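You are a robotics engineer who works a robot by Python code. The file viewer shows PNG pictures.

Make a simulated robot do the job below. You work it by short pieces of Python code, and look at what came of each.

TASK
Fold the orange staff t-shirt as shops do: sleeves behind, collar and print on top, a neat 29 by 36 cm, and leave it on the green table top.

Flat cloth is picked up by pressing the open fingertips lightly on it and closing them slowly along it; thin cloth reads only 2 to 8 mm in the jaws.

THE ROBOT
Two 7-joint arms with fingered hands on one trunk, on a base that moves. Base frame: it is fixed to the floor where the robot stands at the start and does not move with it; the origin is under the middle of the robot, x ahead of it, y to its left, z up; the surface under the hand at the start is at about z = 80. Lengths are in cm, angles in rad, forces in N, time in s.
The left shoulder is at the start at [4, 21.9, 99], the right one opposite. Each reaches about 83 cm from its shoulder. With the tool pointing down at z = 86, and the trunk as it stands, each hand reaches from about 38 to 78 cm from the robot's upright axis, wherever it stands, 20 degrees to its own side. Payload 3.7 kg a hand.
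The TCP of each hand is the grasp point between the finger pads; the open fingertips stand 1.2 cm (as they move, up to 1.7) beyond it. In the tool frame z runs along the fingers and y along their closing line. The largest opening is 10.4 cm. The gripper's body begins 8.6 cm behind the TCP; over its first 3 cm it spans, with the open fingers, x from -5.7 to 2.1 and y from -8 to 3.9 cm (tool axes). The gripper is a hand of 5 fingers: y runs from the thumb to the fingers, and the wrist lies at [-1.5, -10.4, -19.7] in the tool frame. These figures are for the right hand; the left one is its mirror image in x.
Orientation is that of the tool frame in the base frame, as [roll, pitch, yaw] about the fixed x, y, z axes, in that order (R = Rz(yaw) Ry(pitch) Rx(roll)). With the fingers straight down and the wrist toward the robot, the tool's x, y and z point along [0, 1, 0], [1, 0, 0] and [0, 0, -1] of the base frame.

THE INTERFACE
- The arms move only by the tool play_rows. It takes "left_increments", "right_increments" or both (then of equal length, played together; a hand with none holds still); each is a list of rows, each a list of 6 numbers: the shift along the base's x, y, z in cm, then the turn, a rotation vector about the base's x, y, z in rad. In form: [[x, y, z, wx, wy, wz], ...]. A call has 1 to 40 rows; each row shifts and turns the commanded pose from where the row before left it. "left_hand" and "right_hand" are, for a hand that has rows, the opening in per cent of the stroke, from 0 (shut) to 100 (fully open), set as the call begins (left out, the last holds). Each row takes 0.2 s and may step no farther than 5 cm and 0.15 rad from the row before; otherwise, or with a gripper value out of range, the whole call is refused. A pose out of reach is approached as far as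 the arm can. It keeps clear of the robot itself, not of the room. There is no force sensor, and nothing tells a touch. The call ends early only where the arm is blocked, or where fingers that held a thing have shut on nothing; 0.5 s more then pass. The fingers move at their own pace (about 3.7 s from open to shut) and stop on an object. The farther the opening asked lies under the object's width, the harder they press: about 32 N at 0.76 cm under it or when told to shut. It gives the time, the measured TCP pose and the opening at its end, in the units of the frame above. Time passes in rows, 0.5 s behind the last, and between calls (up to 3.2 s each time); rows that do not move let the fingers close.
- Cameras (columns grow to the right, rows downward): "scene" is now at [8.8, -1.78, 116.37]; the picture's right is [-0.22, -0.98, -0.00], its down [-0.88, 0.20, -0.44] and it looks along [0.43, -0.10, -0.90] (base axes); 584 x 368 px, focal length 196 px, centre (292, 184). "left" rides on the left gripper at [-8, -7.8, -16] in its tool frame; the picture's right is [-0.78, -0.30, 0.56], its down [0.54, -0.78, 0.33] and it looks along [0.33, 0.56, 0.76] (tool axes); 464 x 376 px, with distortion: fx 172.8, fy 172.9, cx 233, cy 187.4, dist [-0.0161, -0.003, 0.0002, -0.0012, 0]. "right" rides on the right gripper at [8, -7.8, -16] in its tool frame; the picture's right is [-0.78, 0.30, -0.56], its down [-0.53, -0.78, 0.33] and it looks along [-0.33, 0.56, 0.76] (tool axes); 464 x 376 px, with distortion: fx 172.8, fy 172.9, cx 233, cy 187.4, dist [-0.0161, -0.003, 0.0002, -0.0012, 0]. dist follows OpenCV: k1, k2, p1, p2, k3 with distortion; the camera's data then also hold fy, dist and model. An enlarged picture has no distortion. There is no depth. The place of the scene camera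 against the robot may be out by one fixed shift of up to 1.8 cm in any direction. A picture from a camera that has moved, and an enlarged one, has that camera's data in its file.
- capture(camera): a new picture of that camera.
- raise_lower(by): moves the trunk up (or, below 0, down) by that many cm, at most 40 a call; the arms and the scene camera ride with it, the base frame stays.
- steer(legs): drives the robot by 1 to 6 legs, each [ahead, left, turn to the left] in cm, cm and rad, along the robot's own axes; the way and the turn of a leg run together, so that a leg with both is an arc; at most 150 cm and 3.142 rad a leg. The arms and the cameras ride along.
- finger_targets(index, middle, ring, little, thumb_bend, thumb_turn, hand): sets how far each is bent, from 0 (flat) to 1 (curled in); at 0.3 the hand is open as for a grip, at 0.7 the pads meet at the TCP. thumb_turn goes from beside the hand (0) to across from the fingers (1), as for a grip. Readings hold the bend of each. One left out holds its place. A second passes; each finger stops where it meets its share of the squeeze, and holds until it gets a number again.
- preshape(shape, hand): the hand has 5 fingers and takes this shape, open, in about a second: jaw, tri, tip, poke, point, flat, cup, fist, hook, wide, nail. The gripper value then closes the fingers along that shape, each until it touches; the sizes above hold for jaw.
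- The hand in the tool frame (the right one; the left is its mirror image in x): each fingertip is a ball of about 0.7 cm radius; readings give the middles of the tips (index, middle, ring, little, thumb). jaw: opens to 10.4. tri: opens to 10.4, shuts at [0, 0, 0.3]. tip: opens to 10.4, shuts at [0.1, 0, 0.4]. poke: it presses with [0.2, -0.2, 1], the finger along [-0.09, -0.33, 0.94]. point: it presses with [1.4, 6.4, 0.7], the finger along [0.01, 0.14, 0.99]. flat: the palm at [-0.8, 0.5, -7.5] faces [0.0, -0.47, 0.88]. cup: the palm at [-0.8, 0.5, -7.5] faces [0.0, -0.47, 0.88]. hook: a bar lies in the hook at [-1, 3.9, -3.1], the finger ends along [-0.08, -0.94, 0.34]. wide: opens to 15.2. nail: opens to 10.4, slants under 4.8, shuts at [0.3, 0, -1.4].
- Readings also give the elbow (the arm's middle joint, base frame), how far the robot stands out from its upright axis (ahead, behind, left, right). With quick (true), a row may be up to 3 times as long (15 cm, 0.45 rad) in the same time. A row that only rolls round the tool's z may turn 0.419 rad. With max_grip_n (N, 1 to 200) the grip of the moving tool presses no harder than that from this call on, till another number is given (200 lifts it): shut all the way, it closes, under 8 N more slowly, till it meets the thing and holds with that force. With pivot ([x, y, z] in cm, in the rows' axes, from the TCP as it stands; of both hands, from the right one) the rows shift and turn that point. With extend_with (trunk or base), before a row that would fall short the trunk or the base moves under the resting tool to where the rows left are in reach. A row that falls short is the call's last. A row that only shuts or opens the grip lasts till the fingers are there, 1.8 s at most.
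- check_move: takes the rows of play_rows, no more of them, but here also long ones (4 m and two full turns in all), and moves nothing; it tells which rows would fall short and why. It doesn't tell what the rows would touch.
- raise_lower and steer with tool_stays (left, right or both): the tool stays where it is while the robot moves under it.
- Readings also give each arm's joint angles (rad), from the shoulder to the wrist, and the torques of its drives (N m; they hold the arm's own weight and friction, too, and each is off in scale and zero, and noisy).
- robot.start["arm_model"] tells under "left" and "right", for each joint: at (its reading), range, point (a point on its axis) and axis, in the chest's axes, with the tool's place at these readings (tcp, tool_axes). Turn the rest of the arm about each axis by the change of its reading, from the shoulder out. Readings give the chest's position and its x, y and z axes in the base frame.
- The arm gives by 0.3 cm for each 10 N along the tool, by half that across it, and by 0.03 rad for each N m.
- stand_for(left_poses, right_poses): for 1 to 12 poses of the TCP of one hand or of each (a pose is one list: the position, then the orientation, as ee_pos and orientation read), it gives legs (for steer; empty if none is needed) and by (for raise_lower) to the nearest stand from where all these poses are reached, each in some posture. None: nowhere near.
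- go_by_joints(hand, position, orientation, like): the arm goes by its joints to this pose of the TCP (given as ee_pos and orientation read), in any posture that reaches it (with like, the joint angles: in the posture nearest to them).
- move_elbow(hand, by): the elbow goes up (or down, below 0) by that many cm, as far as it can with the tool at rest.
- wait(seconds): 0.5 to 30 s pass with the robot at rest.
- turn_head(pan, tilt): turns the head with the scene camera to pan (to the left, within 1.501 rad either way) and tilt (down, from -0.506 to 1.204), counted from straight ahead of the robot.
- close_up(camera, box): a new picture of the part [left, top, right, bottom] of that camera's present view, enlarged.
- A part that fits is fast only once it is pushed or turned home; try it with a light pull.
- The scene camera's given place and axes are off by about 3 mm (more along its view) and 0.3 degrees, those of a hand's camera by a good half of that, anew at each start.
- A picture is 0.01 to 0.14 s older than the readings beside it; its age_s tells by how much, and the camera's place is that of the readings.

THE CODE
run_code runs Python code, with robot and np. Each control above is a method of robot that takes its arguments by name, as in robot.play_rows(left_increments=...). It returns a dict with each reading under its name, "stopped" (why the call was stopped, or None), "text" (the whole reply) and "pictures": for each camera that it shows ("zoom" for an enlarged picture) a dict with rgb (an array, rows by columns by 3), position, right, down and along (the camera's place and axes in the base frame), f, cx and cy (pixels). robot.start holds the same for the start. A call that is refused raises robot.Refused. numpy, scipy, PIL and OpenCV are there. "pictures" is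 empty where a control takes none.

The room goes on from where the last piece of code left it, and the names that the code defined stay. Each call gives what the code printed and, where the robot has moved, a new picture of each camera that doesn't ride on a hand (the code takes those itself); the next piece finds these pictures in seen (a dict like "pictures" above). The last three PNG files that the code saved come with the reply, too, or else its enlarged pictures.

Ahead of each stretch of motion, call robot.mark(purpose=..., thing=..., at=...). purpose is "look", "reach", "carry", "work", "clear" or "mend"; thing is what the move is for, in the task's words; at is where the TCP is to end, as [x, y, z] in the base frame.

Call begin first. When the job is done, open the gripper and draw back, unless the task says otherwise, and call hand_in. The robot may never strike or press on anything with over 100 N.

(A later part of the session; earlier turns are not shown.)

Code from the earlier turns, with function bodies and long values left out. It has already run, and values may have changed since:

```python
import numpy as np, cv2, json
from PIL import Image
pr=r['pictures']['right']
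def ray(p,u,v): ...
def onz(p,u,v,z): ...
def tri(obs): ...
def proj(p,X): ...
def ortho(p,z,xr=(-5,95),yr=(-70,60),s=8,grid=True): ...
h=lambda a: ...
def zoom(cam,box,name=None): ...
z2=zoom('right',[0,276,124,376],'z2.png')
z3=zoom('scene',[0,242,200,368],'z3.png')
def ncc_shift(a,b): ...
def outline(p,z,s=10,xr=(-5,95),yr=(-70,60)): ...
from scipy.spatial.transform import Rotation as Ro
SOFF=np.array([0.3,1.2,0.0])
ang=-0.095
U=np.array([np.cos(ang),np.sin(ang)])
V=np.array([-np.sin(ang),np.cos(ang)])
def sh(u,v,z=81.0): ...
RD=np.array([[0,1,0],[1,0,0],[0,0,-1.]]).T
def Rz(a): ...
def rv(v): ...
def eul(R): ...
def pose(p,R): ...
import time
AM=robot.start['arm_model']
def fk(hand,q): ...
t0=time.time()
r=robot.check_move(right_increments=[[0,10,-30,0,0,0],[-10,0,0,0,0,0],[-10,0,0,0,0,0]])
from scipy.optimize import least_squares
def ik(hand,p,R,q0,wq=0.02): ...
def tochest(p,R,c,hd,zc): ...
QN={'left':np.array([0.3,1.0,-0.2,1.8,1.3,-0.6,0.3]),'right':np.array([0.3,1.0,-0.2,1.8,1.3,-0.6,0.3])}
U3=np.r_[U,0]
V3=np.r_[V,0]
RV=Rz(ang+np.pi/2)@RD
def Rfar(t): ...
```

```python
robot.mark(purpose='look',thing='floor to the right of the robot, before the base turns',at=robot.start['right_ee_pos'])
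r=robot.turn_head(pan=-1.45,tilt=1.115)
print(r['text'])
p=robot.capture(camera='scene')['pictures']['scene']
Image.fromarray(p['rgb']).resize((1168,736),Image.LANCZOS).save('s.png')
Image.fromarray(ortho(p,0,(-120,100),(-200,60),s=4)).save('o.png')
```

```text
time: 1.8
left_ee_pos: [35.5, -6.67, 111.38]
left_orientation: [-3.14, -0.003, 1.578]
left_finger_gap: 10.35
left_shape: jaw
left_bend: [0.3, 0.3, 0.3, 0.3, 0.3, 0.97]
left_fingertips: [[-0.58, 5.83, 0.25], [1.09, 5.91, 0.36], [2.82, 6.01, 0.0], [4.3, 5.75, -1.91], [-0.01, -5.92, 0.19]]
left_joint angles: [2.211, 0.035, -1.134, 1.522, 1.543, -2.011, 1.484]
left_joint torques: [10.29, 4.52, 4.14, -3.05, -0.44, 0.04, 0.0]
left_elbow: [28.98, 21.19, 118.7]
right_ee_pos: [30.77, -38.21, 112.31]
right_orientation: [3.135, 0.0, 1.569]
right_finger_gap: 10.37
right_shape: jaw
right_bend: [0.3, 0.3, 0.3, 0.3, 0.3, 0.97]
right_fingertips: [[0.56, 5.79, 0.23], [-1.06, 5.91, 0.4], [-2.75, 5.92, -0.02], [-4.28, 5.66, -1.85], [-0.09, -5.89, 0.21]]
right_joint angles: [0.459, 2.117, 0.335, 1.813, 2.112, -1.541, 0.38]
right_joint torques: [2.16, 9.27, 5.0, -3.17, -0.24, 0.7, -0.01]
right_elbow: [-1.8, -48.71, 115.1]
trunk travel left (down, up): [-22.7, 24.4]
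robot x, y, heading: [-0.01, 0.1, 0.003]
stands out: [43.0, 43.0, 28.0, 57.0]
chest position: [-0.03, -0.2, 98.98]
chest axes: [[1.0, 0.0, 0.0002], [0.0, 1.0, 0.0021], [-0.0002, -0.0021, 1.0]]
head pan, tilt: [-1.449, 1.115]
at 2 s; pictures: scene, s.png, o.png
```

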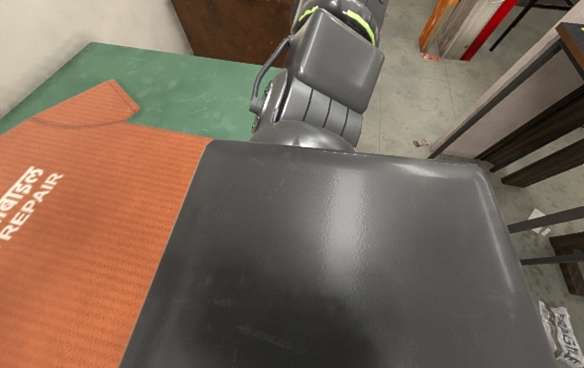

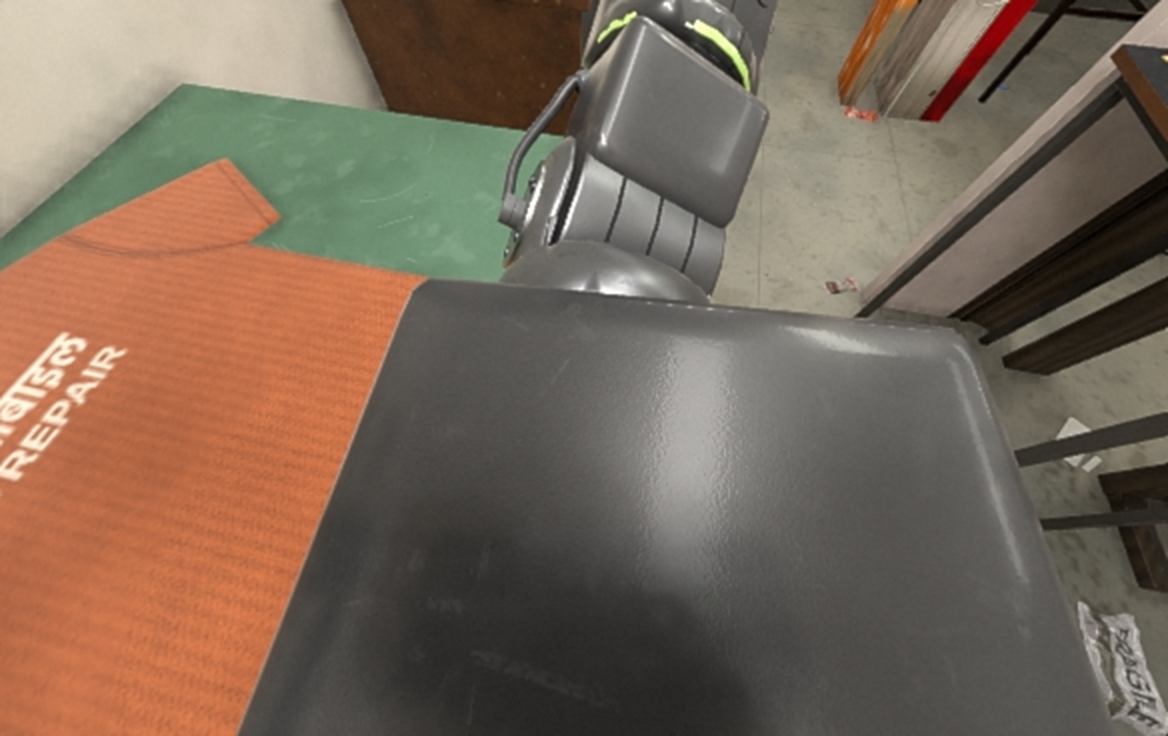

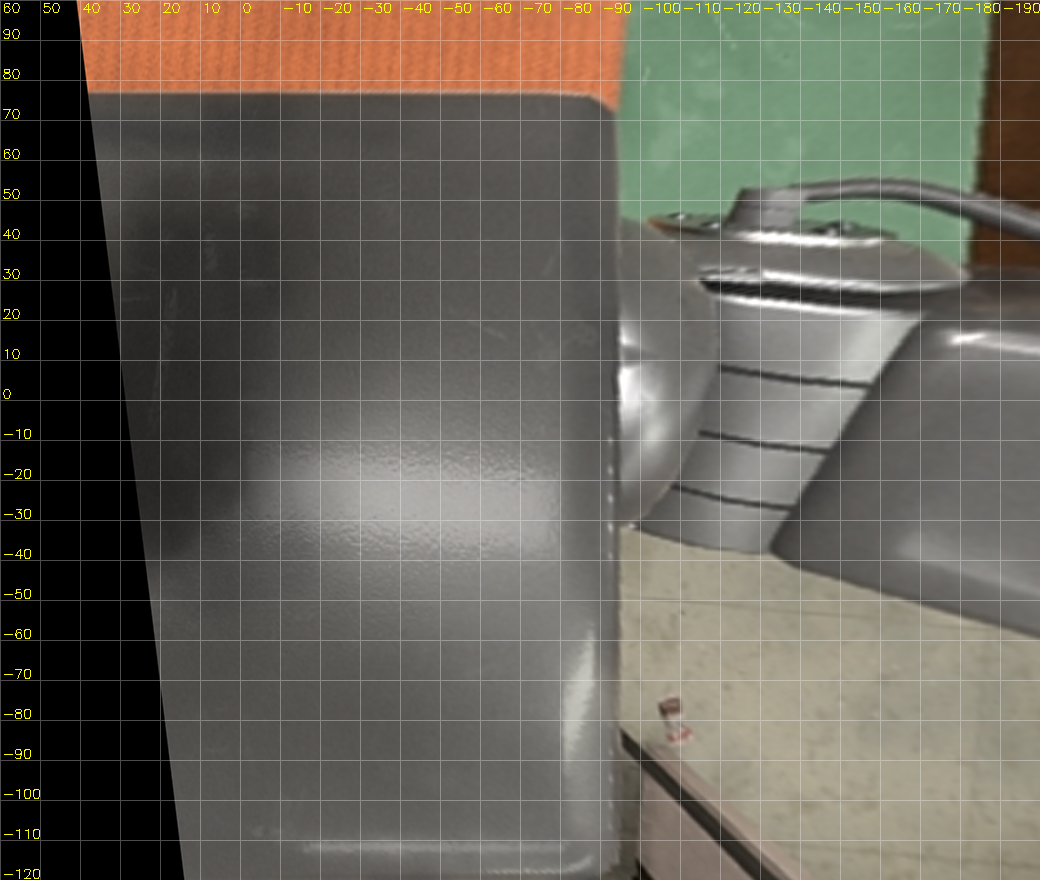

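```python
ST={}
def upd(r):
    for k,v in r.items():
        if k not in('pictures','text'): ST[k]=v
    if r.get('stopped'): print('STOPPED',r['stopped'])
    return r
upd(r)
def leg_to(c,hd):
    x,y,h0=ST['robot x, y, heading'];th=hd-h0
    d=Rz(-h0-th/2)[:2,:2]@(np.array(c)-[x,y]);k=(th/2)/np.sin(th/2) if abs(th)>1e-6 else 1
    return [float(d[0]*k),float(d[1]*k),float(th)]
def show(keys=('ee_pos','orientation','finger_gap','joint angles','elbow')):
    for hnd in('left','right'):
        print(hnd,*[f"{k}={ST[hnd+'_'+k]}" for k in keys])
    print('t',ST['time'],'base',ST['robot x, y, heading'],'chest',ST['chest position'],'out',ST['stands out'])
robot.mark(purpose='reach',thing='orange t-shirt: stand that reaches both ends of its left fold line',at=sh(3,14.5).tolist())
upd(robot.turn_head(pan=-0.5,tilt=0.85))
upd(robot.raise_lower(by=6))
L=leg_to((-9,-21),0.95);print(L)
r=upd(robot.steer(legs=[L]));show()
```

```text
[-18.344373458221547, -15.187296859171909, 0.947]
left ee_pos=[17.41, 3.39, 117.4] orientation=[-3.141, -0.003, 2.506] finger_gap=10.35 joint angles=[2.21, 0.038, -1.133, 1.525, 1.543, -2.012, 1.485] elbow=[-8.88, 14.99, 124.7]
right ee_pos=[39.79, -19.19, 118.29] orientation=[3.134, 0.0, 2.498] finger_gap=10.37 joint angles=[0.456, 2.119, 0.337, 1.817, 2.112, -1.539, 0.384] elbow=[28.71, -51.5, 121.18]
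t 7.4 base [-9.0, -20.87, 0.924] chest [-8.98, -21.18, 104.98] out [43.0, 40.0, 28.0, 57.0]
at 7 s; pictures: scene
```

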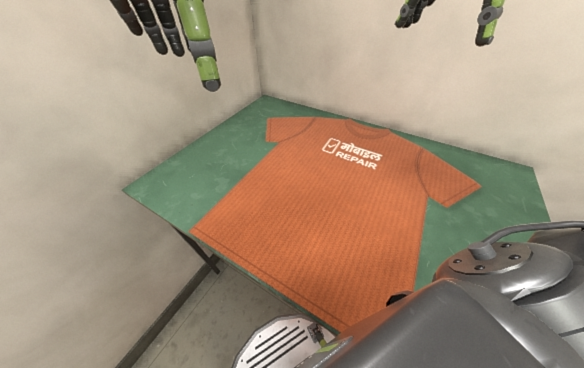

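```python
def cap(cam='scene',box=None):
    p=dict((robot.capture(camera=cam)['pictures'][cam]) if box is None else robot.close_up(camera=cam,box=[int(b) for b in box])['pictures']['zoom'])
    if cam=='scene': p['position']=np.array(p['position'])+Rz(ST['robot x, y, heading'][2])@SOFF
    return p
def save(p,name,k=2):
    im=p['rgb'] if isinstance(p,dict) else p
    Image.fromarray(im).resize((int(im.shape[1]*k),int(im.shape[0]*k)),Image.LANCZOS).save(name)
s1=cap();l1=cap('left');r1=cap('right')
for n,p in (('s',s1),('l',l1),('r',r1)): print(n,np.round(outline(p,80.2),1).tolist())
Image.fromarray(ortho(s1,80.2)).save('os.png');Image.fromarray(ortho(l1,80.2)).save('ol.png');Image.fromarray(ortho(r1,80.2)).save('or.png')
def cur(hand): return np.array(ST[hand+'_ee_pos'],float),Ro.from_euler('xyz',ST[hand+'_orientation']).as_matrix()
def rows_from(poses):
    return [np.r_[b[0]-a[0],Ro.from_matrix(b[1]@a[1].T).as_rotvec()].tolist() for a,b in zip(poses[:-1],poses[1:])]
rl=rows_from([cur('left'),(sh(3,14.5,86),RV),(sh(3,14.5,80.5),RV)]);rr=rows_from([cur('right'),(sh(63,14.5,86),Rfar(0.35)),(sh(63,14.5,80.5),Rfar(0.35))])
print(robot.check_move(left_increments=rl,right_increments=rr)['text'])
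```

```text
s [[66.0, 25.2], [65.0, 26.3], [63.6, 26.4], [51.1, 20.0], [50.3, 19.1], [51.3, 15.6], [50.7, 14.7], [10.0, 18.3], [6.2, -21.0], [4.7, -21.2], [6.3, -23.5], [3.3, -22.4], [20.6, -35.6], [23.5, -38.5], [24.7, -40.9], [26.1, -40.1], [26.7, -40.5], [28.0, -43.8], [28.8, -44.4], [30.6, -44.2], [30.3, -43.7], [32.6, -44.4], [33.2, -44.1], [33.0, -43.5], [27.5, -38.6], [22.0, -36.4], [19.0, -33.1], [45.6, -35.5], [46.6, -36.2], [44.8, -40.4], [56.4, -49.4], [57.9, -49.8], [60.5, -47.2], [69.9, -34.6], [75.7, -22.8], [77.8, -21.0], [76.2, -17.2], [76.1, -13.0], [76.8, -9.6], [79.1, -5.3], [77.4, -3.1], [73.9, 9.5]]
l [[66.7, 24.9], [65.4, 26.3], [64.5, 26.3], [51.6, 19.6], [51.2, 18.5], [52.3, 15.0], [51.4, 14.4], [11.1, 18.0], [7.1, -24.2], [9.8, -27.9], [26.8, -22.9], [57.5, -15.5], [76.9, -12.1], [77.6, -8.7], [79.6, -5.2], [78.2, -3.6], [74.4, 9.8]]
r [[66.1, 26.2], [64.9, 26.4], [52.3, 20.0], [51.8, 18.9], [52.8, 15.2], [52.0, 14.6], [11.6, 18.4], [10.2, 5.8], [12.1, -31.6], [47.4, -35.0], [47.9, -35.7], [45.9, -39.4], [46.5, -40.3], [57.7, -48.9], [58.7, -49.0], [60.4, -47.6], [70.8, -33.5], [69.1, -33.0], [61.9, -34.0], [59.2, -33.2], [54.3, -33.6], [52.0, -32.2], [52.1, -29.9], [55.6, -27.8], [57.5, -25.8], [60.3, -26.3], [65.0, -24.8], [69.1, -22.1], [71.7, -19.2], [76.3, -15.8], [77.7, -9.2], [79.7, -5.4], [78.1, -2.4], [78.0, -0.3], [75.3, 0.1], [74.1, 1.1], [74.2, 2.2], [76.2, 4.6], [75.5, 8.0], [67.9, 23.9]]
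right hand would fall short: row 1, 2 (row 1: joint 1, 5 at its end (1 is at the shoulder); short by 3.0 cm and 0.035 rad; another posture of the arm reaches the last pose; with extend_with the robot looks for a place from which the rows are in reach)
left fingertips at the last pose, as now bent (base frame): [[14.6, 13.6, 80.2], [13.0, 13.8, 80.1], [11.3, 14.1, 80.5], [9.8, 13.9, 82.4], [12.9, 2.0, 80.3]]
right fingertips at the last pose, as now bent (base frame): [[73.3, 8.0, 80.1], [75.0, 7.9, 80.6], [76.4, 7.8, 81.5], [77.2, 7.5, 83.8], [72.8, -3.7, 80.4]]
at 7 s; pictures: scene, os.png, ol.png, or.png
```

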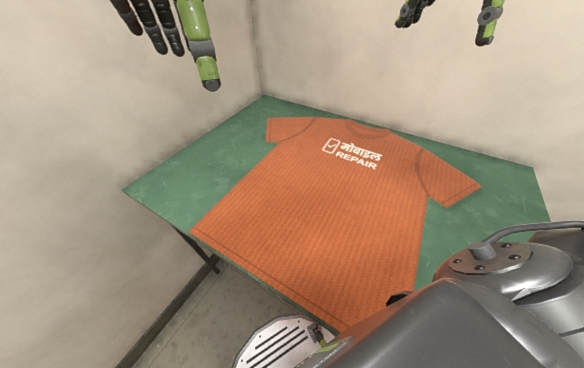

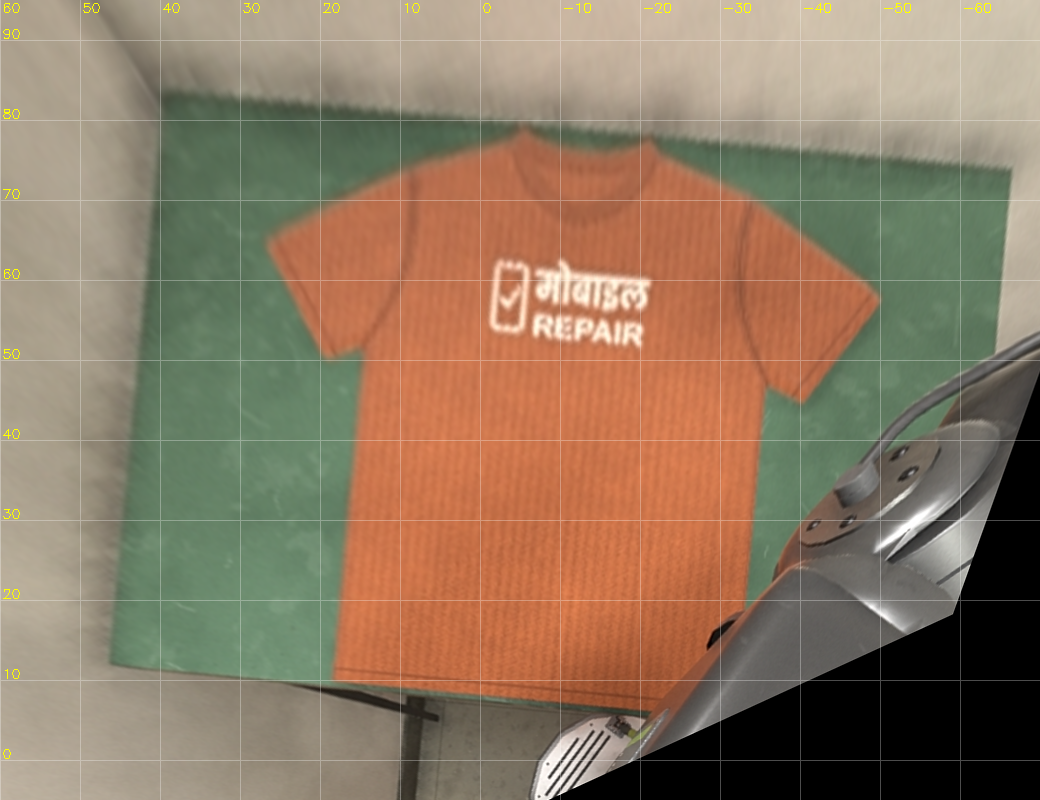

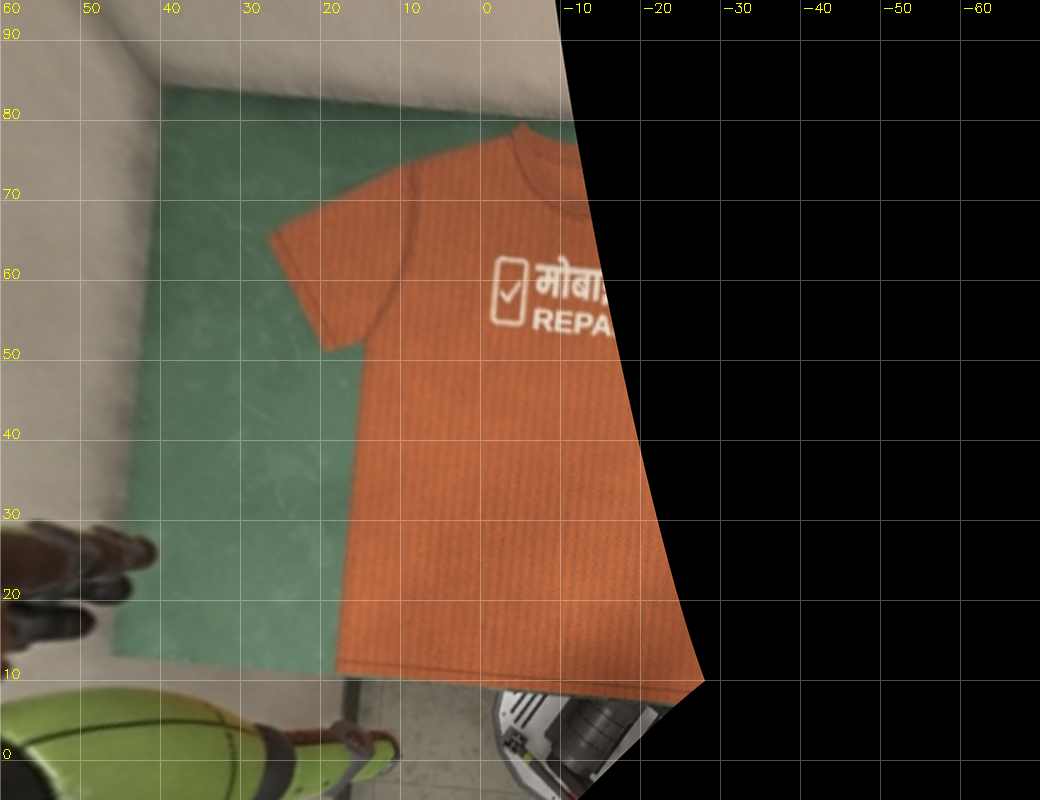

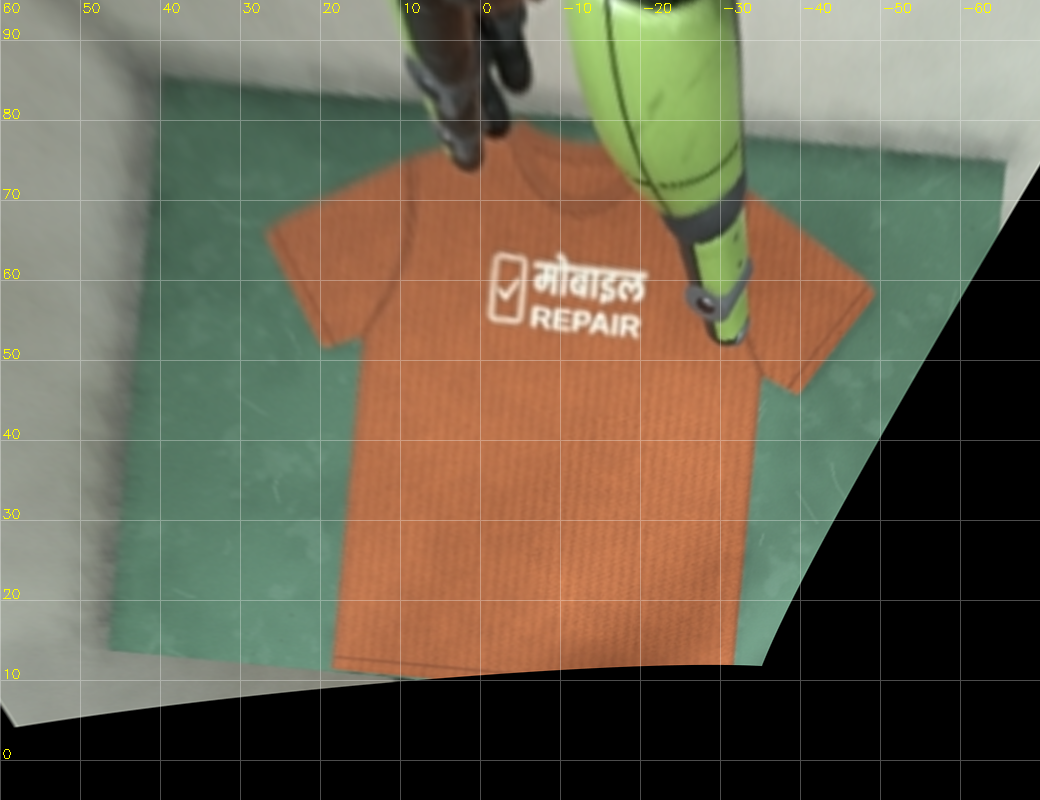

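```python
def chk(pl_=None,pr_=None,quiet=False):
    kw={}
    if pl_ is not None: kw['left_increments']=rows_from([cur('left')]+pl_)
    if pr_ is not None: kw['right_increments']=rows_from([cur('right')]+pr_)
    r=robot.check_move(**kw);t='\n'.join(l for l in r['text'].split('\n') if 'fingertips' not in l)
    if not quiet: print(t)
    return t
F0=sh(63,14.5,80.5)
for via in ([45,-22,95],[50,-25,100],[55,-20,105],[42,-15,95],[55,-8,92]):
    print(via,end=' ');chk(None,[(np.array(via,float),Rz(1.2)@RD),(F0+[0,0,6],Rfar(0.35)),(F0,Rfar(0.35))])
def rob2w(p,R,base=None):
    x,y,hd=ST['robot x, y, heading'] if base is None else base
    return Rz(hd)@np.array(p,float)+[x,y,0],Rz(hd)@R
def Rfront(pitch,tilt=0): return rv([0,-pitch,0])@rv([-tilt,0,0])@RD
print(np.round(Rfront(0.5,0.35),2))
for zc in (111,117,123):
  print('zc',zc)
  for hand,sg,tl in (('left',1,0),('right',-1,0.35)):
    q=np.array(ST['left_joint angles']) if hand=='left' else np.array([1.2,0.6,-0.6,0.5,1.1,-0.9,-1.1])
    for a,z,pt in ((48,134,0.5),(60,134,0.5),(48,121,0.2),(37,108,0),(52,95,0),(66,82,0),(66,82,-0.35)):
        q,e,m=ik(hand,np.array([a,sg*30,z-zc]),Rfront(pt,tl),q)
        print('  ',hand,a,z,pt,'e%.1f m%.2f j%d'%(e,m.min(),m.argmin()+1),np.round(q,1),np.round(fk(hand,q)[2][3]))
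```

```text
[45, -22, 95] every row is in reach
[50, -25, 100] every row is in reach
[55, -20, 105] right hand would fall short: row 2, 3 (row 2: joint 1, 5 at its end (1 is at the shoulder); short by 3.3 cm and 0.035 rad; another posture of the arm reaches the last pose; with extend_with the robot looks for a place from which the rows are in reach)
[42, -15, 95] every row is in reach
[55, -8, 92] right hand would fall short: row 2, 3 (row 2: joint 1, 5 at its end (1 is at the shoulder); short by 3.0 cm and 0.052 rad; another posture of the arm reaches the last pose; with extend_with the robot looks for a place from which the rows are in reach)
[[ 0.16  0.88  0.45]
 [ 0.94  0.   -0.34]
 [-0.3   0.48 -0.82]]
zc 111
   left 48 134 0.5 e0.0 m0.48 j6 [ 2.3  1.  -1.3  1.6  1.4 -1.5  0.6] [18. 47. 14.]
   left 60 134 0.5 e0.0 m0.66 j6 [ 2.2  0.7 -1.3  1.2  1.2 -1.3  0.5] [24. 42. 14.]
   left 48 121 0.2 e0.0 m0.48 j6 [ 2.3  1.1 -1.5  1.8  1.5 -1.5  0.7] [17. 49. 11.]
   left 37 108 0 e0.0 m0.25 j4 [ 2.1  1.4 -1.5  2.3  1.6 -1.6  0.9] [11. 53.  4.]
   left 52 95 0 e0.0 m0.62 j4 [ 1.5  1.1 -1.4  1.9  1.1 -1.2  0.8] [19. 50. -0.]
   left 66 82 0 e0.0 m1.00 j6 [ 1.2  0.7 -1.1  1.2  0.9 -1.   0.5] [28. 41. -9.]
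   left 66 82 -0.35 e0.0 m0.47 j4 [ 1.4  0.4 -1.3  0.5  1.3 -1.2  0.1] [34. 32. -5.]
   right 48 134 0.5 e0.0 m0.36 j6 [ 2.5  0.9 -1.5  1.7  1.2 -1.6  0.6] [ 18. -45.  17.]
   right 60 134 0.5 e0.0 m0.56 j6 [ 2.2  0.7 -1.5  1.3  1.  -1.4  0.5] [ 24. -40.  17.]
   right 48 121 0.2 e0.0 m0.37 j6 [ 2.4  0.9 -1.7  1.8  1.3 -1.6  0.7] [ 18. -46.  15.]
   right 37 108 0 e0.0 m0.18 j4 [ 2.3  1.2 -1.8  2.3  1.4 -1.7  0.9] [ 14. -50.  10.]
   right 52 95 0 e0.0 m0.56 j6 [ 1.7  1.  -1.7  1.9  0.9 -1.4  0.9] [ 23. -47.   3.]
   right 66 82 0 e0.0 m0.84 j6 [ 1.2  0.6 -1.3  1.2  0.6 -1.2  0.6] [ 30. -38.  -8.]
   right 66 82 -0.35 e0.0 m0.59 j4 [ 1.4  0.3 -1.4  0.6  1.  -1.3  0.2] [ 34. -31.  -5.]
zc 117
   left 48 134 0.5 e0.0 m0.55 j6 [ 2.2  1.1 -1.3  1.9  1.3 -1.5  0.7] [16. 50. 10.]
   left 60 134 0.5 e0.0 m0.72 j6 [ 2.1  0.9 -1.3  1.4  1.2 -1.3  0.6] [23. 45. 11.]
   left 48 121 0.2 e0.0 m0.56 j6 [ 2.1  1.2 -1.5  1.9  1.4 -1.4  0.8] [16. 50.  7.]
   left 37 108 0 e0.0 m0.14 j4 [ 1.8  1.5 -1.4  2.4  1.4 -1.5  0.9] [ 9. 53.  2.]
   left 52 95 0 e0.0 m0.61 j4 [ 1.3  1.1 -1.3  1.9  1.  -1.2  0.8] [19. 50. -4.]
   left 66 82 0 e0.0 m1.03 j2 [ 1.   0.6 -1.   1.1  0.9 -0.9  0.4] [ 27.  39. -13.]
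   left 66 82 -0.35 e0.0 m0.23 j4 [ 1.3  0.3 -1.1  0.3  1.1 -1.1 -0. ] [34. 29. -8.]
   right 48 134 0.5 e0.0 m0.39 j6 [ 2.4  1.  -1.5  1.9  1.1 -1.6  0.7] [ 17. -47.  14.]
   right 60 134 0.5 e0.0 m0.58 j6 [ 2.2  0.8 -1.5  1.5  1.  -1.4  0.6] [ 24. -42.  14.]
   right 48 121 0.2 e0.0 m0.41 j6 [ 2.3  1.  -1.7  2.   1.2 -1.6  0.8] [ 18. -48.  12.]
   right 37 108 0 e0.0 m0.07 j4 [ 2.2  1.2 -1.8  2.4  1.2 -1.7  1. ] [ 14. -51.   7.]
   right 52 95 0 e0.0 m0.57 j4 [ 1.5  1.  -1.6  1.9  0.8 -1.4  0.9] [ 23. -47.  -1.]
   right 66 82 0 e0.0 m0.93 j6 [ 1.1  0.6 -1.2  1.1  0.5 -1.1  0.6] [ 29. -37. -12.]
   right 66 82 -0.35 e0.0 m0.42 j4 [ 1.3  0.3 -1.3  0.5  0.9 -1.2  0.1] [ 34. -28.  -8.]
zc 123
   left 48 134 0.5 e0.0 m0.49 j4 [ 2.1  1.2 -1.3  2.   1.2 -1.4  0.8] [15. 51.  7.]
   left 60 134 0.5 e0.0 m0.79 j6 [ 1.9  1.  -1.3  1.6  1.1 -1.2  0.7] [22. 47.  7.]
   left 48 121 0.2 e0.0 m0.45 j4 [ 1.9  1.2 -1.4  2.1  1.3 -1.4  0.8] [15. 52.  4.]
   left 37 108 0 e0.0 m0.08 j4 [ 1.4  1.5 -1.2  2.4  1.2 -1.3  1. ] [ 8. 54.  0.]
   left 52 95 0 e0.0 m0.65 j4 [ 1.1  1.1 -1.2  1.9  0.9 -1.1  0.9] [18. 50. -7.]
   left 66 82 0 e0.0 m0.88 j4 [ 0.9  0.5 -1.   0.9  0.8 -0.8  0.4] [ 27.  37. -16.]
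   left 66 82 -0.35 e1.0 m0.11 j4 [ 1.2  0.2 -1.1  0.1  1.1 -1.  -0.1] [ 34.  27. -10.]
   right 48 134 0.5 e0.0 m0.42 j6 [ 2.3  1.1 -1.6  2.1  1.  -1.6  0.9] [ 17. -48.  11.]
   right 60 134 0.5 e0.0 m0.61 j6 [ 2.1  0.9 -1.5  1.7  0.9 -1.4  0.7] [ 24. -44.  11.]
   right 48 121 0.2 e0.0 m0.39 j4 [ 2.1  1.1 -1.7  2.1  1.1 -1.6  0.9] [ 18. -49.   9.]
   right 37 108 0 e0.0 m0.01 j4 [ 1.9  1.3 -1.7  2.5  1.  -1.6  1.1] [ 15. -51.   3.]
   right 52 95 0 e0.0 m0.61 j4 [ 1.3  1.  -1.5  1.9  0.6 -1.4  0.9] [ 23. -47.  -5.]
   right 66 82 0 e0.0 m0.86 j2 [ 1.   0.5 -1.1  0.9  0.4 -1.   0.5] [ 28. -34. -16.]
   right 66 82 -0.35 e0.6 m0.12 j4 [ 1.2  0.1 -1.1  0.2  0.8 -1.   0. ] [ 34. -24. -10.]
at 7 s; pictures: scene
```

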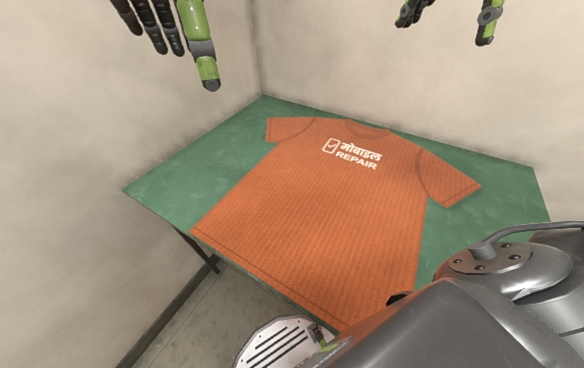

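```python
from scipy.interpolate import CubicSpline, PchipInterpolator
from scipy.spatial.transform import Slerp
CMD={}
def curve(keys,n,ease=True,linear=False):
    P=np.array([k[0] for k in keys],float);Rs=Ro.from_matrix([k[1] for k in keys])
    d=np.linalg.norm(np.diff(P,axis=0),axis=1)+15*(Rs[1:]*Rs[:-1].inv()).magnitude()+1e-6
    s=np.r_[0,np.cumsum(d)]/d.sum();t=np.linspace(0,1,n+1)
    if ease: t=0.5*t+0.5*(3*t*t-2*t**3)
    t=np.clip(t,0,s[-1])
    pp=np.stack([np.interp(t,s,P[:,i]) for i in range(3)],1) if (linear or len(keys)==2) else PchipInterpolator(s,P)(t)
    RR=Slerp(s,Rs)(t).as_matrix()
    return list(zip(pp,RR))
def play(pl_=None,pr_=None,check=True,**kw):
    a={}
    if pl_ is not None: a['left_increments']=rows_from(pl_)
    if pr_ is not None: a['right_increments']=rows_from(pr_)
    if check:
        t=robot.check_move(**a)['text']
        if 'fall short' in t: print('NOT PLAYED',t);return None
    r=upd(robot.play_rows(**a,**kw))
    if pl_ is not None: CMD['left']=pl_[-1]
    if pr_ is not None: CMD['right']=pr_[-1]
    return r
N0=sh(3.2,14.5,85);F0=sh(62.8,14.5,85);RF=Rfar(0.35)
pl_=curve([cur('left'),(N0,RV)],18)
pr_=curve([cur('right'),(np.array([48,-22,98.]),Rz(1.7)@RD),(F0,RF)],18)
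print(np.abs(rows_from(pr_)).max(0))
print(robot.check_move(left_increments=rows_from(pl_),right_increments=rows_from(pr_))['text'])
```

```text
[2.94660208e+00 3.25798152e+00 2.85723672e+00 1.17454740e-03
 4.31823963e-02 1.20560201e-01]
every row is in reach
left fingertips at the last pose, as now bent (base frame): [[14.8, 13.5, 84.8], [13.2, 13.8, 84.7], [11.5, 14.1, 85.1], [9.9, 13.9, 87.0], [13.1, 1.9, 84.9]]
right fingertips at the last pose, as now bent (base frame): [[73.1, 8.0, 84.6], [74.8, 7.9, 85.1], [76.2, 7.8, 86.0], [77.0, 7.5, 88.3], [72.6, -3.7, 84.9]]
at 7 s; pictures: scene
```

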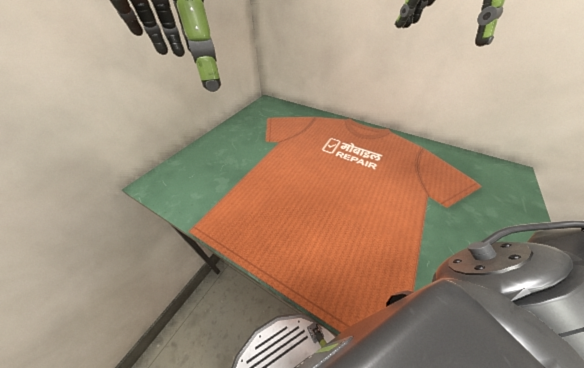

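```python
robot.mark(purpose='reach',thing='orange t-shirt: hem end and shoulder end of the left fold line',at=F0.tolist())
r=play(pl_,pr_,left_hand=62,right_hand=62);show(('ee_pos','orientation','finger_gap','joint angles','elbow','fingertips','bend','joint torques'))
l2=cap('left');r2=cap('right');save(l2,'l.png');save(r2,'r.png')
```

```text
left ee_pos=[13.67, 7.83, 85.13] orientation=[3.142, -0.003, 3.042] finger_gap=6.4 joint angles=[1.998, 0.021, -1.906, 2.044, 1.433, -1.621, 2.515] elbow=[-5.89, 17.99, 117.61] fingertips=[[-0.58, 3.89, 0.45], [1.08, 3.89, 0.3], [2.72, 3.94, -0.05], [4.22, 4.12, -1.12], [-0.05, -3.98, 0.33]] bend=[0.46, 0.45, 0.45, 0.45, 0.46, 0.99] joint torques=[11.57, 3.83, 4.27, -1.91, -0.23, -0.71, -0.04]
right ee_pos=[73.01, 2.18, 85.03] orientation=[-3.14, 0.351, 3.044] finger_gap=6.45 joint angles=[1.41, 0.731, -0.979, 0.48, 1.41, -1.026, -1.052] elbow=[41.51, -23.1, 102.2] fingertips=[[0.56, 3.96, 0.4], [-1.13, 3.97, 0.43], [-2.7, 3.96, 0.03], [-4.33, 4.14, -1.19], [-0.03, -3.94, 0.29]] bend=[0.46, 0.45, 0.45, 0.45, 0.45, 0.99] joint torques=[16.8, 1.46, 4.1, 2.94, 0.44, 0.61, -0.03]
t 12.5 base [-9.0, -20.87, 0.924] chest [-8.88, -20.9, 104.96] out [74.0, 40.0, 28.0, 57.0]
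at 13 s; pictures: scene, l.png, r.png
```

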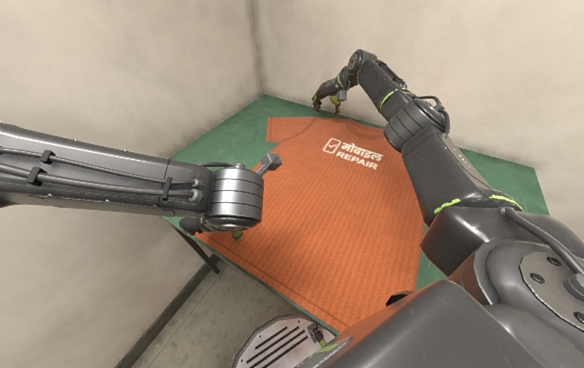

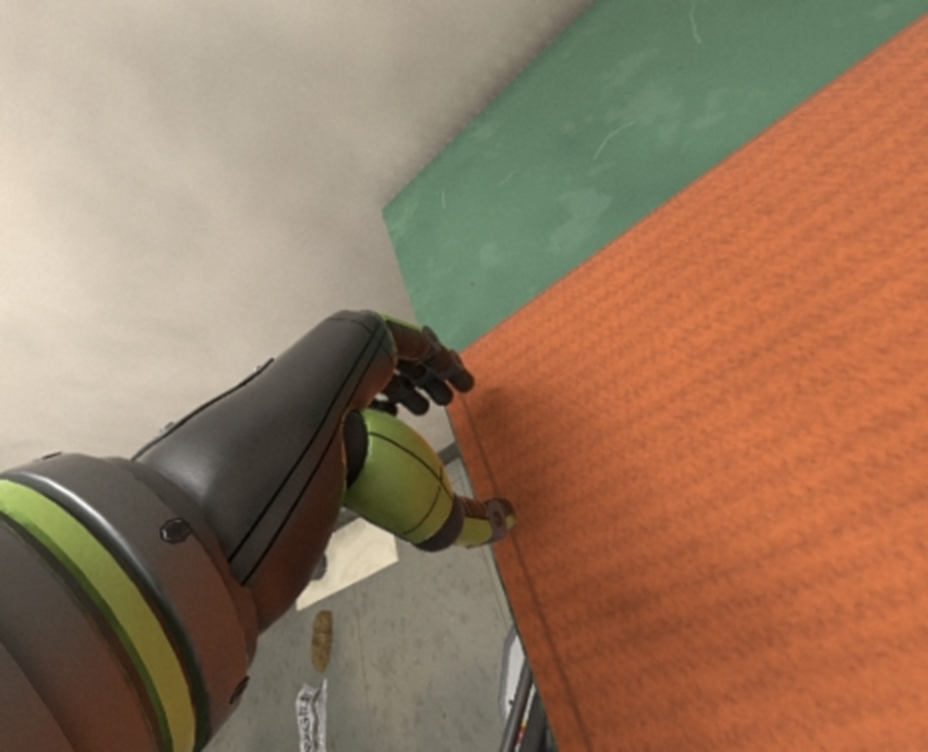

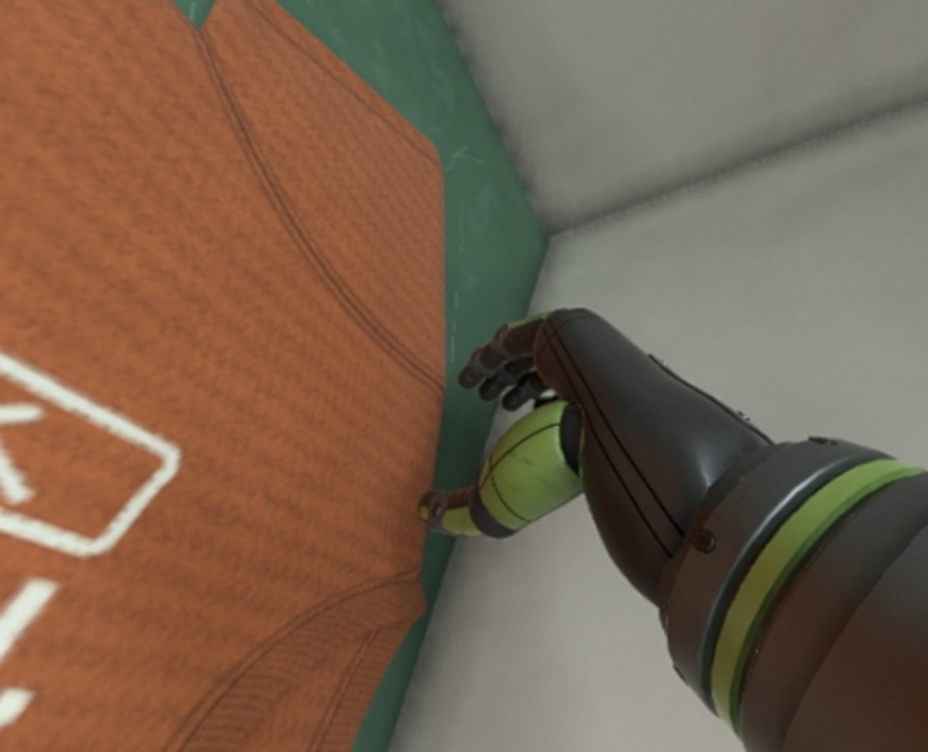

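```python
def tips(hand):
    p,R=cur(hand);return p+np.array(ST[hand+'_fingertips'])@R.T
def mark(im,pts,xr,yr,s,col=(0,0,255)):
    for p in pts: cv2.circle(im,(int((yr[1]-p[1])*s),int((xr[1]-p[0])*s)),int(0.7*s),col,1)
    return im
a=mark(ortho(l2,80.1,(0,35),(-12,28),20),tips('left'),(0,35),(-12,28),20)
b=mark(ortho(r2,80.1,(50,85),(-15,30),20),tips('right'),(50,85),(-15,30),20)
Image.fromarray(a).save('a.png');Image.fromarray(b).save('b.png')
for z in (79.6,80,80.4):
    o=[ortho(p,z,(52,66),(-12,2),s=25,grid=False) for p in (r1,r2)]
    print(z,np.round(-np.array(ncc_shift(o[0],o[1]))/25,2))
    print(' left',np.round(outline(l2,z),1).tolist())
print(np.round(outline(r2,80.1),1).tolist())
print(tips('left'),tips('right'))
```

```text
79.6 [ 0.48  2.4  -0.  ]
 left [[48.3, 14.9], [12.8, 18.4], [13.2, 15.3], [12.2, 14.9], [11.0, 16.8], [11.1, 15.4], [10.1, 14.7], [9.6, 7.5], [9.2, 7.1], [8.3, 7.7], [8.7, 6.3], [9.7, 5.6], [10.3, 6.4], [11.6, 5.2], [11.3, 4.4], [9.2, 3.6], [8.3, -6.0], [21.9, -9.7], [33.7, 2.3]]
80 [ 0.68  2.4  -0.  ]
 left [[47.8, 14.6], [12.9, 18.1], [13.3, 14.9], [12.4, 14.6], [11.2, 16.5], [11.3, 15.1], [10.3, 14.4], [9.8, 7.2], [8.5, 7.5], [8.8, 6.2], [9.9, 5.5], [10.6, 6.2], [11.8, 5.1], [11.3, 4.2], [10.6, 5.1], [11.0, 4.2], [9.5, 3.8], [8.6, -5.9], [21.9, -9.5], [33.2, 2.0]]
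80.4 [0.88 2.4  0.  ]
 left [[47.3, 14.3], [13.1, 17.7], [13.5, 14.7], [12.6, 14.3], [11.4, 16.2], [11.5, 14.9], [10.5, 14.1], [10.0, 7.0], [8.7, 7.3], [9.0, 6.1], [10.2, 5.4], [10.8, 6.1], [11.9, 5.1], [11.5, 4.1], [9.7, 3.7], [8.8, -5.8], [21.9, -9.4], [32.7, 1.7]]
[[76.8, -13.0], [77.7, -9.4], [79.6, -6.3], [78.2, -5.0], [77.6, -2.0], [76.5, -1.1], [77.1, 0.4], [75.1, 8.2], [67.5, 24.1], [65.4, 25.8], [53.7, 20.2], [52.7, 16.4], [53.4, 14.0], [52.1, 14.0], [50.2, 7.9], [57.4, -2.1], [63.1, -2.9], [62.9, -6.4], [60.2, -6.6], [61.4, -8.6], [61.4, -7.8], [62.2, -7.8], [62.0, -9.7], [63.2, -10.6], [63.2, -11.9]]
[[14.63253236 11.64300802 84.67667749]
 [12.98121935 11.80807398 84.8316568 ]
 [11.35538362 12.02092503 85.18655482]
 [ 9.88395748 12.3492891  86.26097659]
 [13.3230346   3.86471503 84.80147274]] [[73.01147537  6.1581437  84.45591764]
 [74.60212479  6.01241307 85.00881639]
 [75.93158775  5.87284607 85.92426671]
 [77.05526396  5.94564674 87.63006618]
 [72.75117815 -1.75395712 84.7738894 ]]
at 13 s; pictures: a.png, b.png
```

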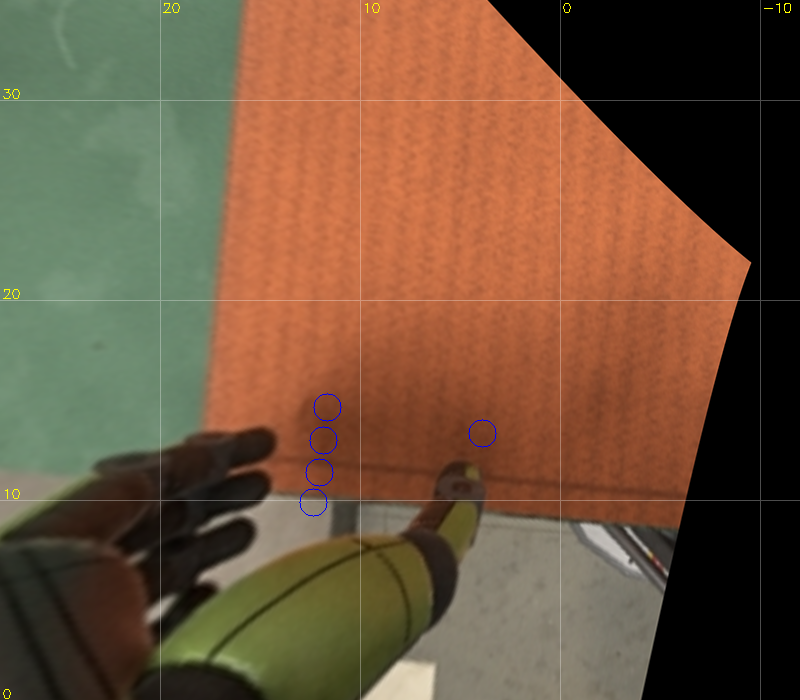

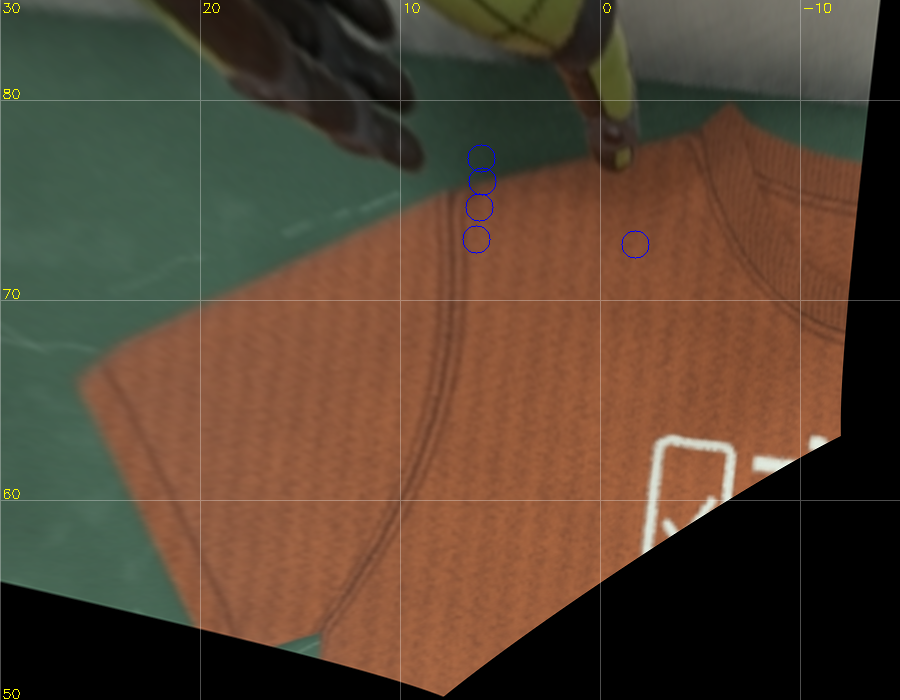

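```python
def jac(hand):
    q=np.array(ST[hand+'_joint angles']);p,R,pts,axs=fk(hand,q)
    return Rz(ST['robot x, y, heading'][2])@np.cross(axs,p-pts).T
def force(hand,t0):
    J=jac(hand);d=np.array(ST[hand+'_joint torques'])-t0
    return -np.linalg.lstsq(J.T,d,rcond=None)[0]
def state(T0=None):
    for hd in('left','right'):
        print(hd,'cmd',np.round(CMD[hd][0],2),'is',ST[hd+'_ee_pos'],'gap',ST[hd+'_finger_gap'],'tipz',np.round(tips(hd)[:,2],2),'bend',ST[hd+'_bend'],'' if T0 is None else 'F %s'%np.round(force(hd,T0[hd]),1))
T0={h_:np.array(ST[h_+'_joint torques']) for h_ in('left','right')}
RN=rv(U3*0.012)@RV;RF=rv(U3*0.04)@Rfar(0.35)
N1=N0+[0,-0.25,0];N1[2]=81.15;F1=F0+[0.2,-0.8,0];F1[2]=81.2
robot.mark(purpose='reach',thing='orange t-shirt: fingertips onto the cloth',at=F1.tolist())
r=play(curve([CMD['left'],(N1,RN)],6),curve([CMD['right'],(F1,RF)],6));state(T0)
```

```text
left cmd [13.76  7.38 81.15] is [13.72, 7.61, 81.27] gap 6.42 tipz [80.86 81.02 81.37 82.45 80.89] bend [0.45, 0.45, 0.45, 0.45, 0.46, 0.99] F [0. 0. 0.]
right cmd [73.29  1.18 81.2 ] is [73.2, 1.38, 81.34] gap 6.5 tipz [80.9  81.46 82.37 84.08 80.95] bend [0.45, 0.45, 0.45, 0.45, 0.45, 0.99] F [0. 0. 0.]
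at 14 s; pictures: scene
```

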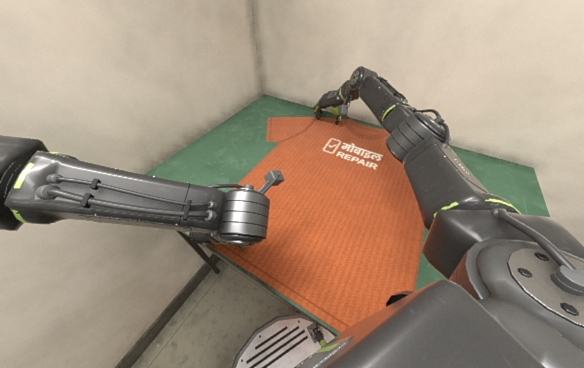

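```python
def force(hand,t0):
    J=jac(hand)/100;d=np.array(ST[hand+'_joint torques'])-t0
    return -np.linalg.lstsq(J.T,d,rcond=None)[0]
state(T0)
for hd in('left','right'): print(T0[hd],ST[hd+'_joint torques'])
a=cap('left',[180,150,320,290]);b=cap('right',[150,150,290,290]);save(a,'a.png',1.5);save(b,'b.png',1.5)
```

```text
left cmd [13.76  7.38 81.15] is [13.72, 7.61, 81.27] gap 6.42 tipz [80.86 81.02 81.37 82.45 80.89] bend [0.45, 0.45, 0.45, 0.45, 0.46, 0.99] F [0.6 0.7 0.8]
right cmd [73.29  1.18 81.2 ] is [73.2, 1.38, 81.34] gap 6.5 tipz [80.9  81.46 82.37 84.08 80.95] bend [0.45, 0.45, 0.45, 0.45, 0.45, 0.99] F [0.2 1.6 1.5]
[11.57  3.83  4.27 -1.91 -0.23 -0.71 -0.04] [11.45, 2.98, 3.75, -1.55, -0.03, -0.67, 0.03]
[16.8   1.46  4.1   2.94  0.44  0.61 -0.03] [15.24, 2.58, 3.7, 2.68, 0.34, 0.51, -0.01]
at 14 s; pictures: a.png, b.png
```

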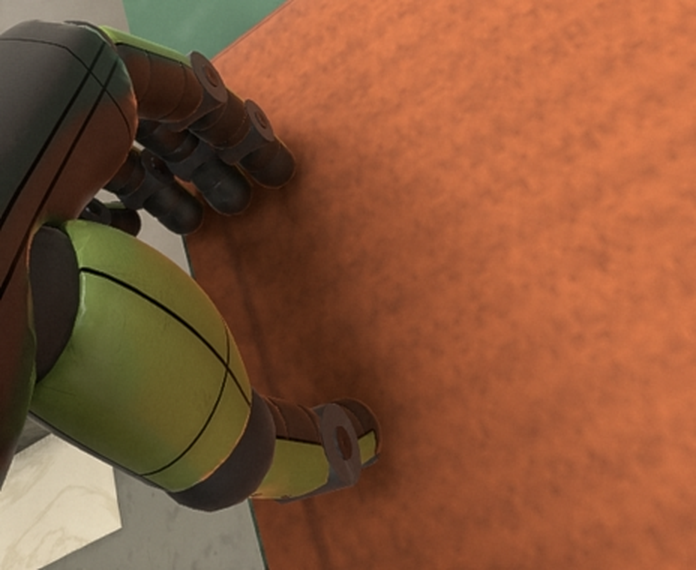

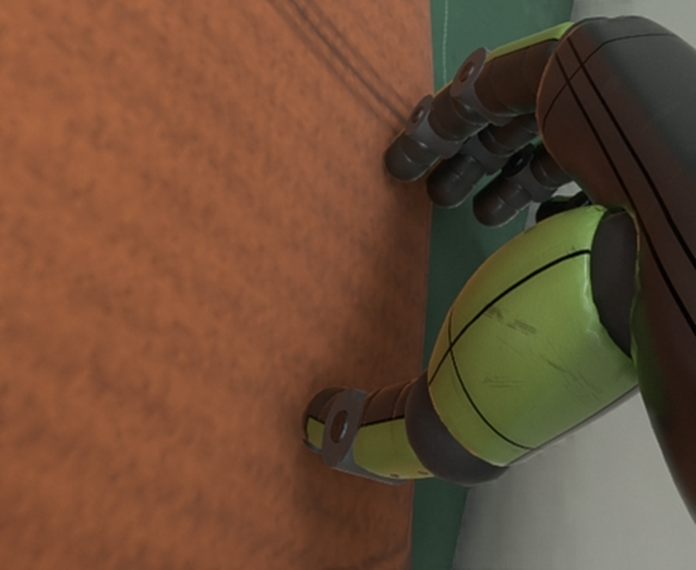

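```python
T1={h_:np.array(ST[h_+'_joint torques']) for h_ in('left','right')}
def nudge(dl=None,dr=None,n=1,**kw):
    a=None if dl is None else curve([CMD['left'],(CMD['left'][0]+dl,CMD['left'][1])],n,ease=False)
    b=None if dr is None else curve([CMD['right'],(CMD['right'][0]+dr,CMD['right'][1])],n,ease=False)
    return play(a,b,check=False,**kw)
robot.mark(purpose='reach',thing='orange t-shirt: press the fingertips lightly on it',at=(F1-[0,0,0.4]).tolist())
nudge(np.array([0,0,-0.4]),np.array([0,0,-0.4]),2);state(T1)
for hd in('left','right'): print(T1[hd],ST[hd+'_joint torques'],ST[hd+'_orientation'])
```

```text
left cmd [13.76  7.38 80.75] is [13.75, 7.62, 81.2] gap 6.4 tipz [80.79 80.94 81.29 82.36 80.83] bend [0.46, 0.45, 0.45, 0.45, 0.45, 0.99] F [-0.9  0.7  7.1]
right cmd [73.29  1.18 80.8 ] is [73.19, 1.36, 81.3] gap 6.45 tipz [80.87 81.42 82.34 84.05 80.91] bend [0.45, 0.45, 0.45, 0.45, 0.45, 1.0] F [-0.8 -0.6  4.3]
[11.45  2.98  3.75 -1.55 -0.03 -0.67  0.03] [9.01, 2.31, 2.68, -1.19, 0.27, 0.02, -0.12] [3.131, 0.0, 3.052]
[ 1.524e+01  2.580e+00  3.700e+00  2.680e+00  3.400e-01  5.100e-01
 -1.000e-02] [12.82, 2.04, 2.78, 1.78, 0.24, 0.21, -0.05] [3.105, 0.352, 3.029]
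at 15 s; pictures: scene
```

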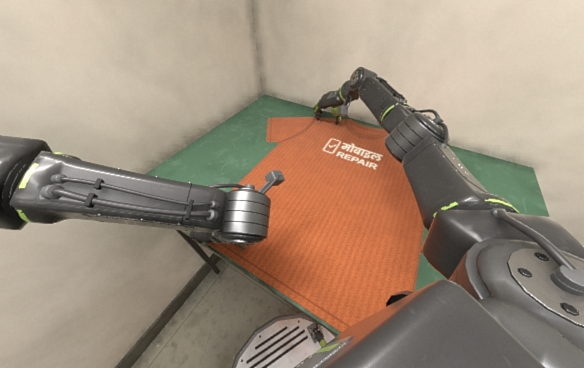

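```python
robot.mark(purpose='work',thing='orange t-shirt: pinch the left fold line',at=CMD['right'][0].tolist())
Z=[[0,0,0,0,0,0]]
r=upd(robot.play_rows(left_increments=Z*12,right_increments=Z*12,left_hand=0,right_hand=0));state(T1);print(ST['time'])
a=cap('left',[150,120,350,300]);b=cap('right',[120,120,320,300]);save(a,'a.png',1.5);save(b,'b.png',1.5)
```

```text
left cmd [13.76  7.38 80.75] is [13.76, 7.58, 81.15] gap 0.0 tipz [80.87 80.85 81.06 82.33 80.89] bend [0.71, 0.72, 0.72, 0.72, 0.62, 1.0] F [ 0.8 -0.2  4.2]
right cmd [73.29  1.18 80.8 ] is [73.21, 1.4, 81.35] gap 0.52 tipz [80.92 81.64 82.24 84.03 81.68] bend [0.63, 0.75, 0.72, 0.72, 0.7, 1.0] F [ 1.2 -0.1  4.9]
20.6
at 21 s; pictures: scene, a.png, b.png
```

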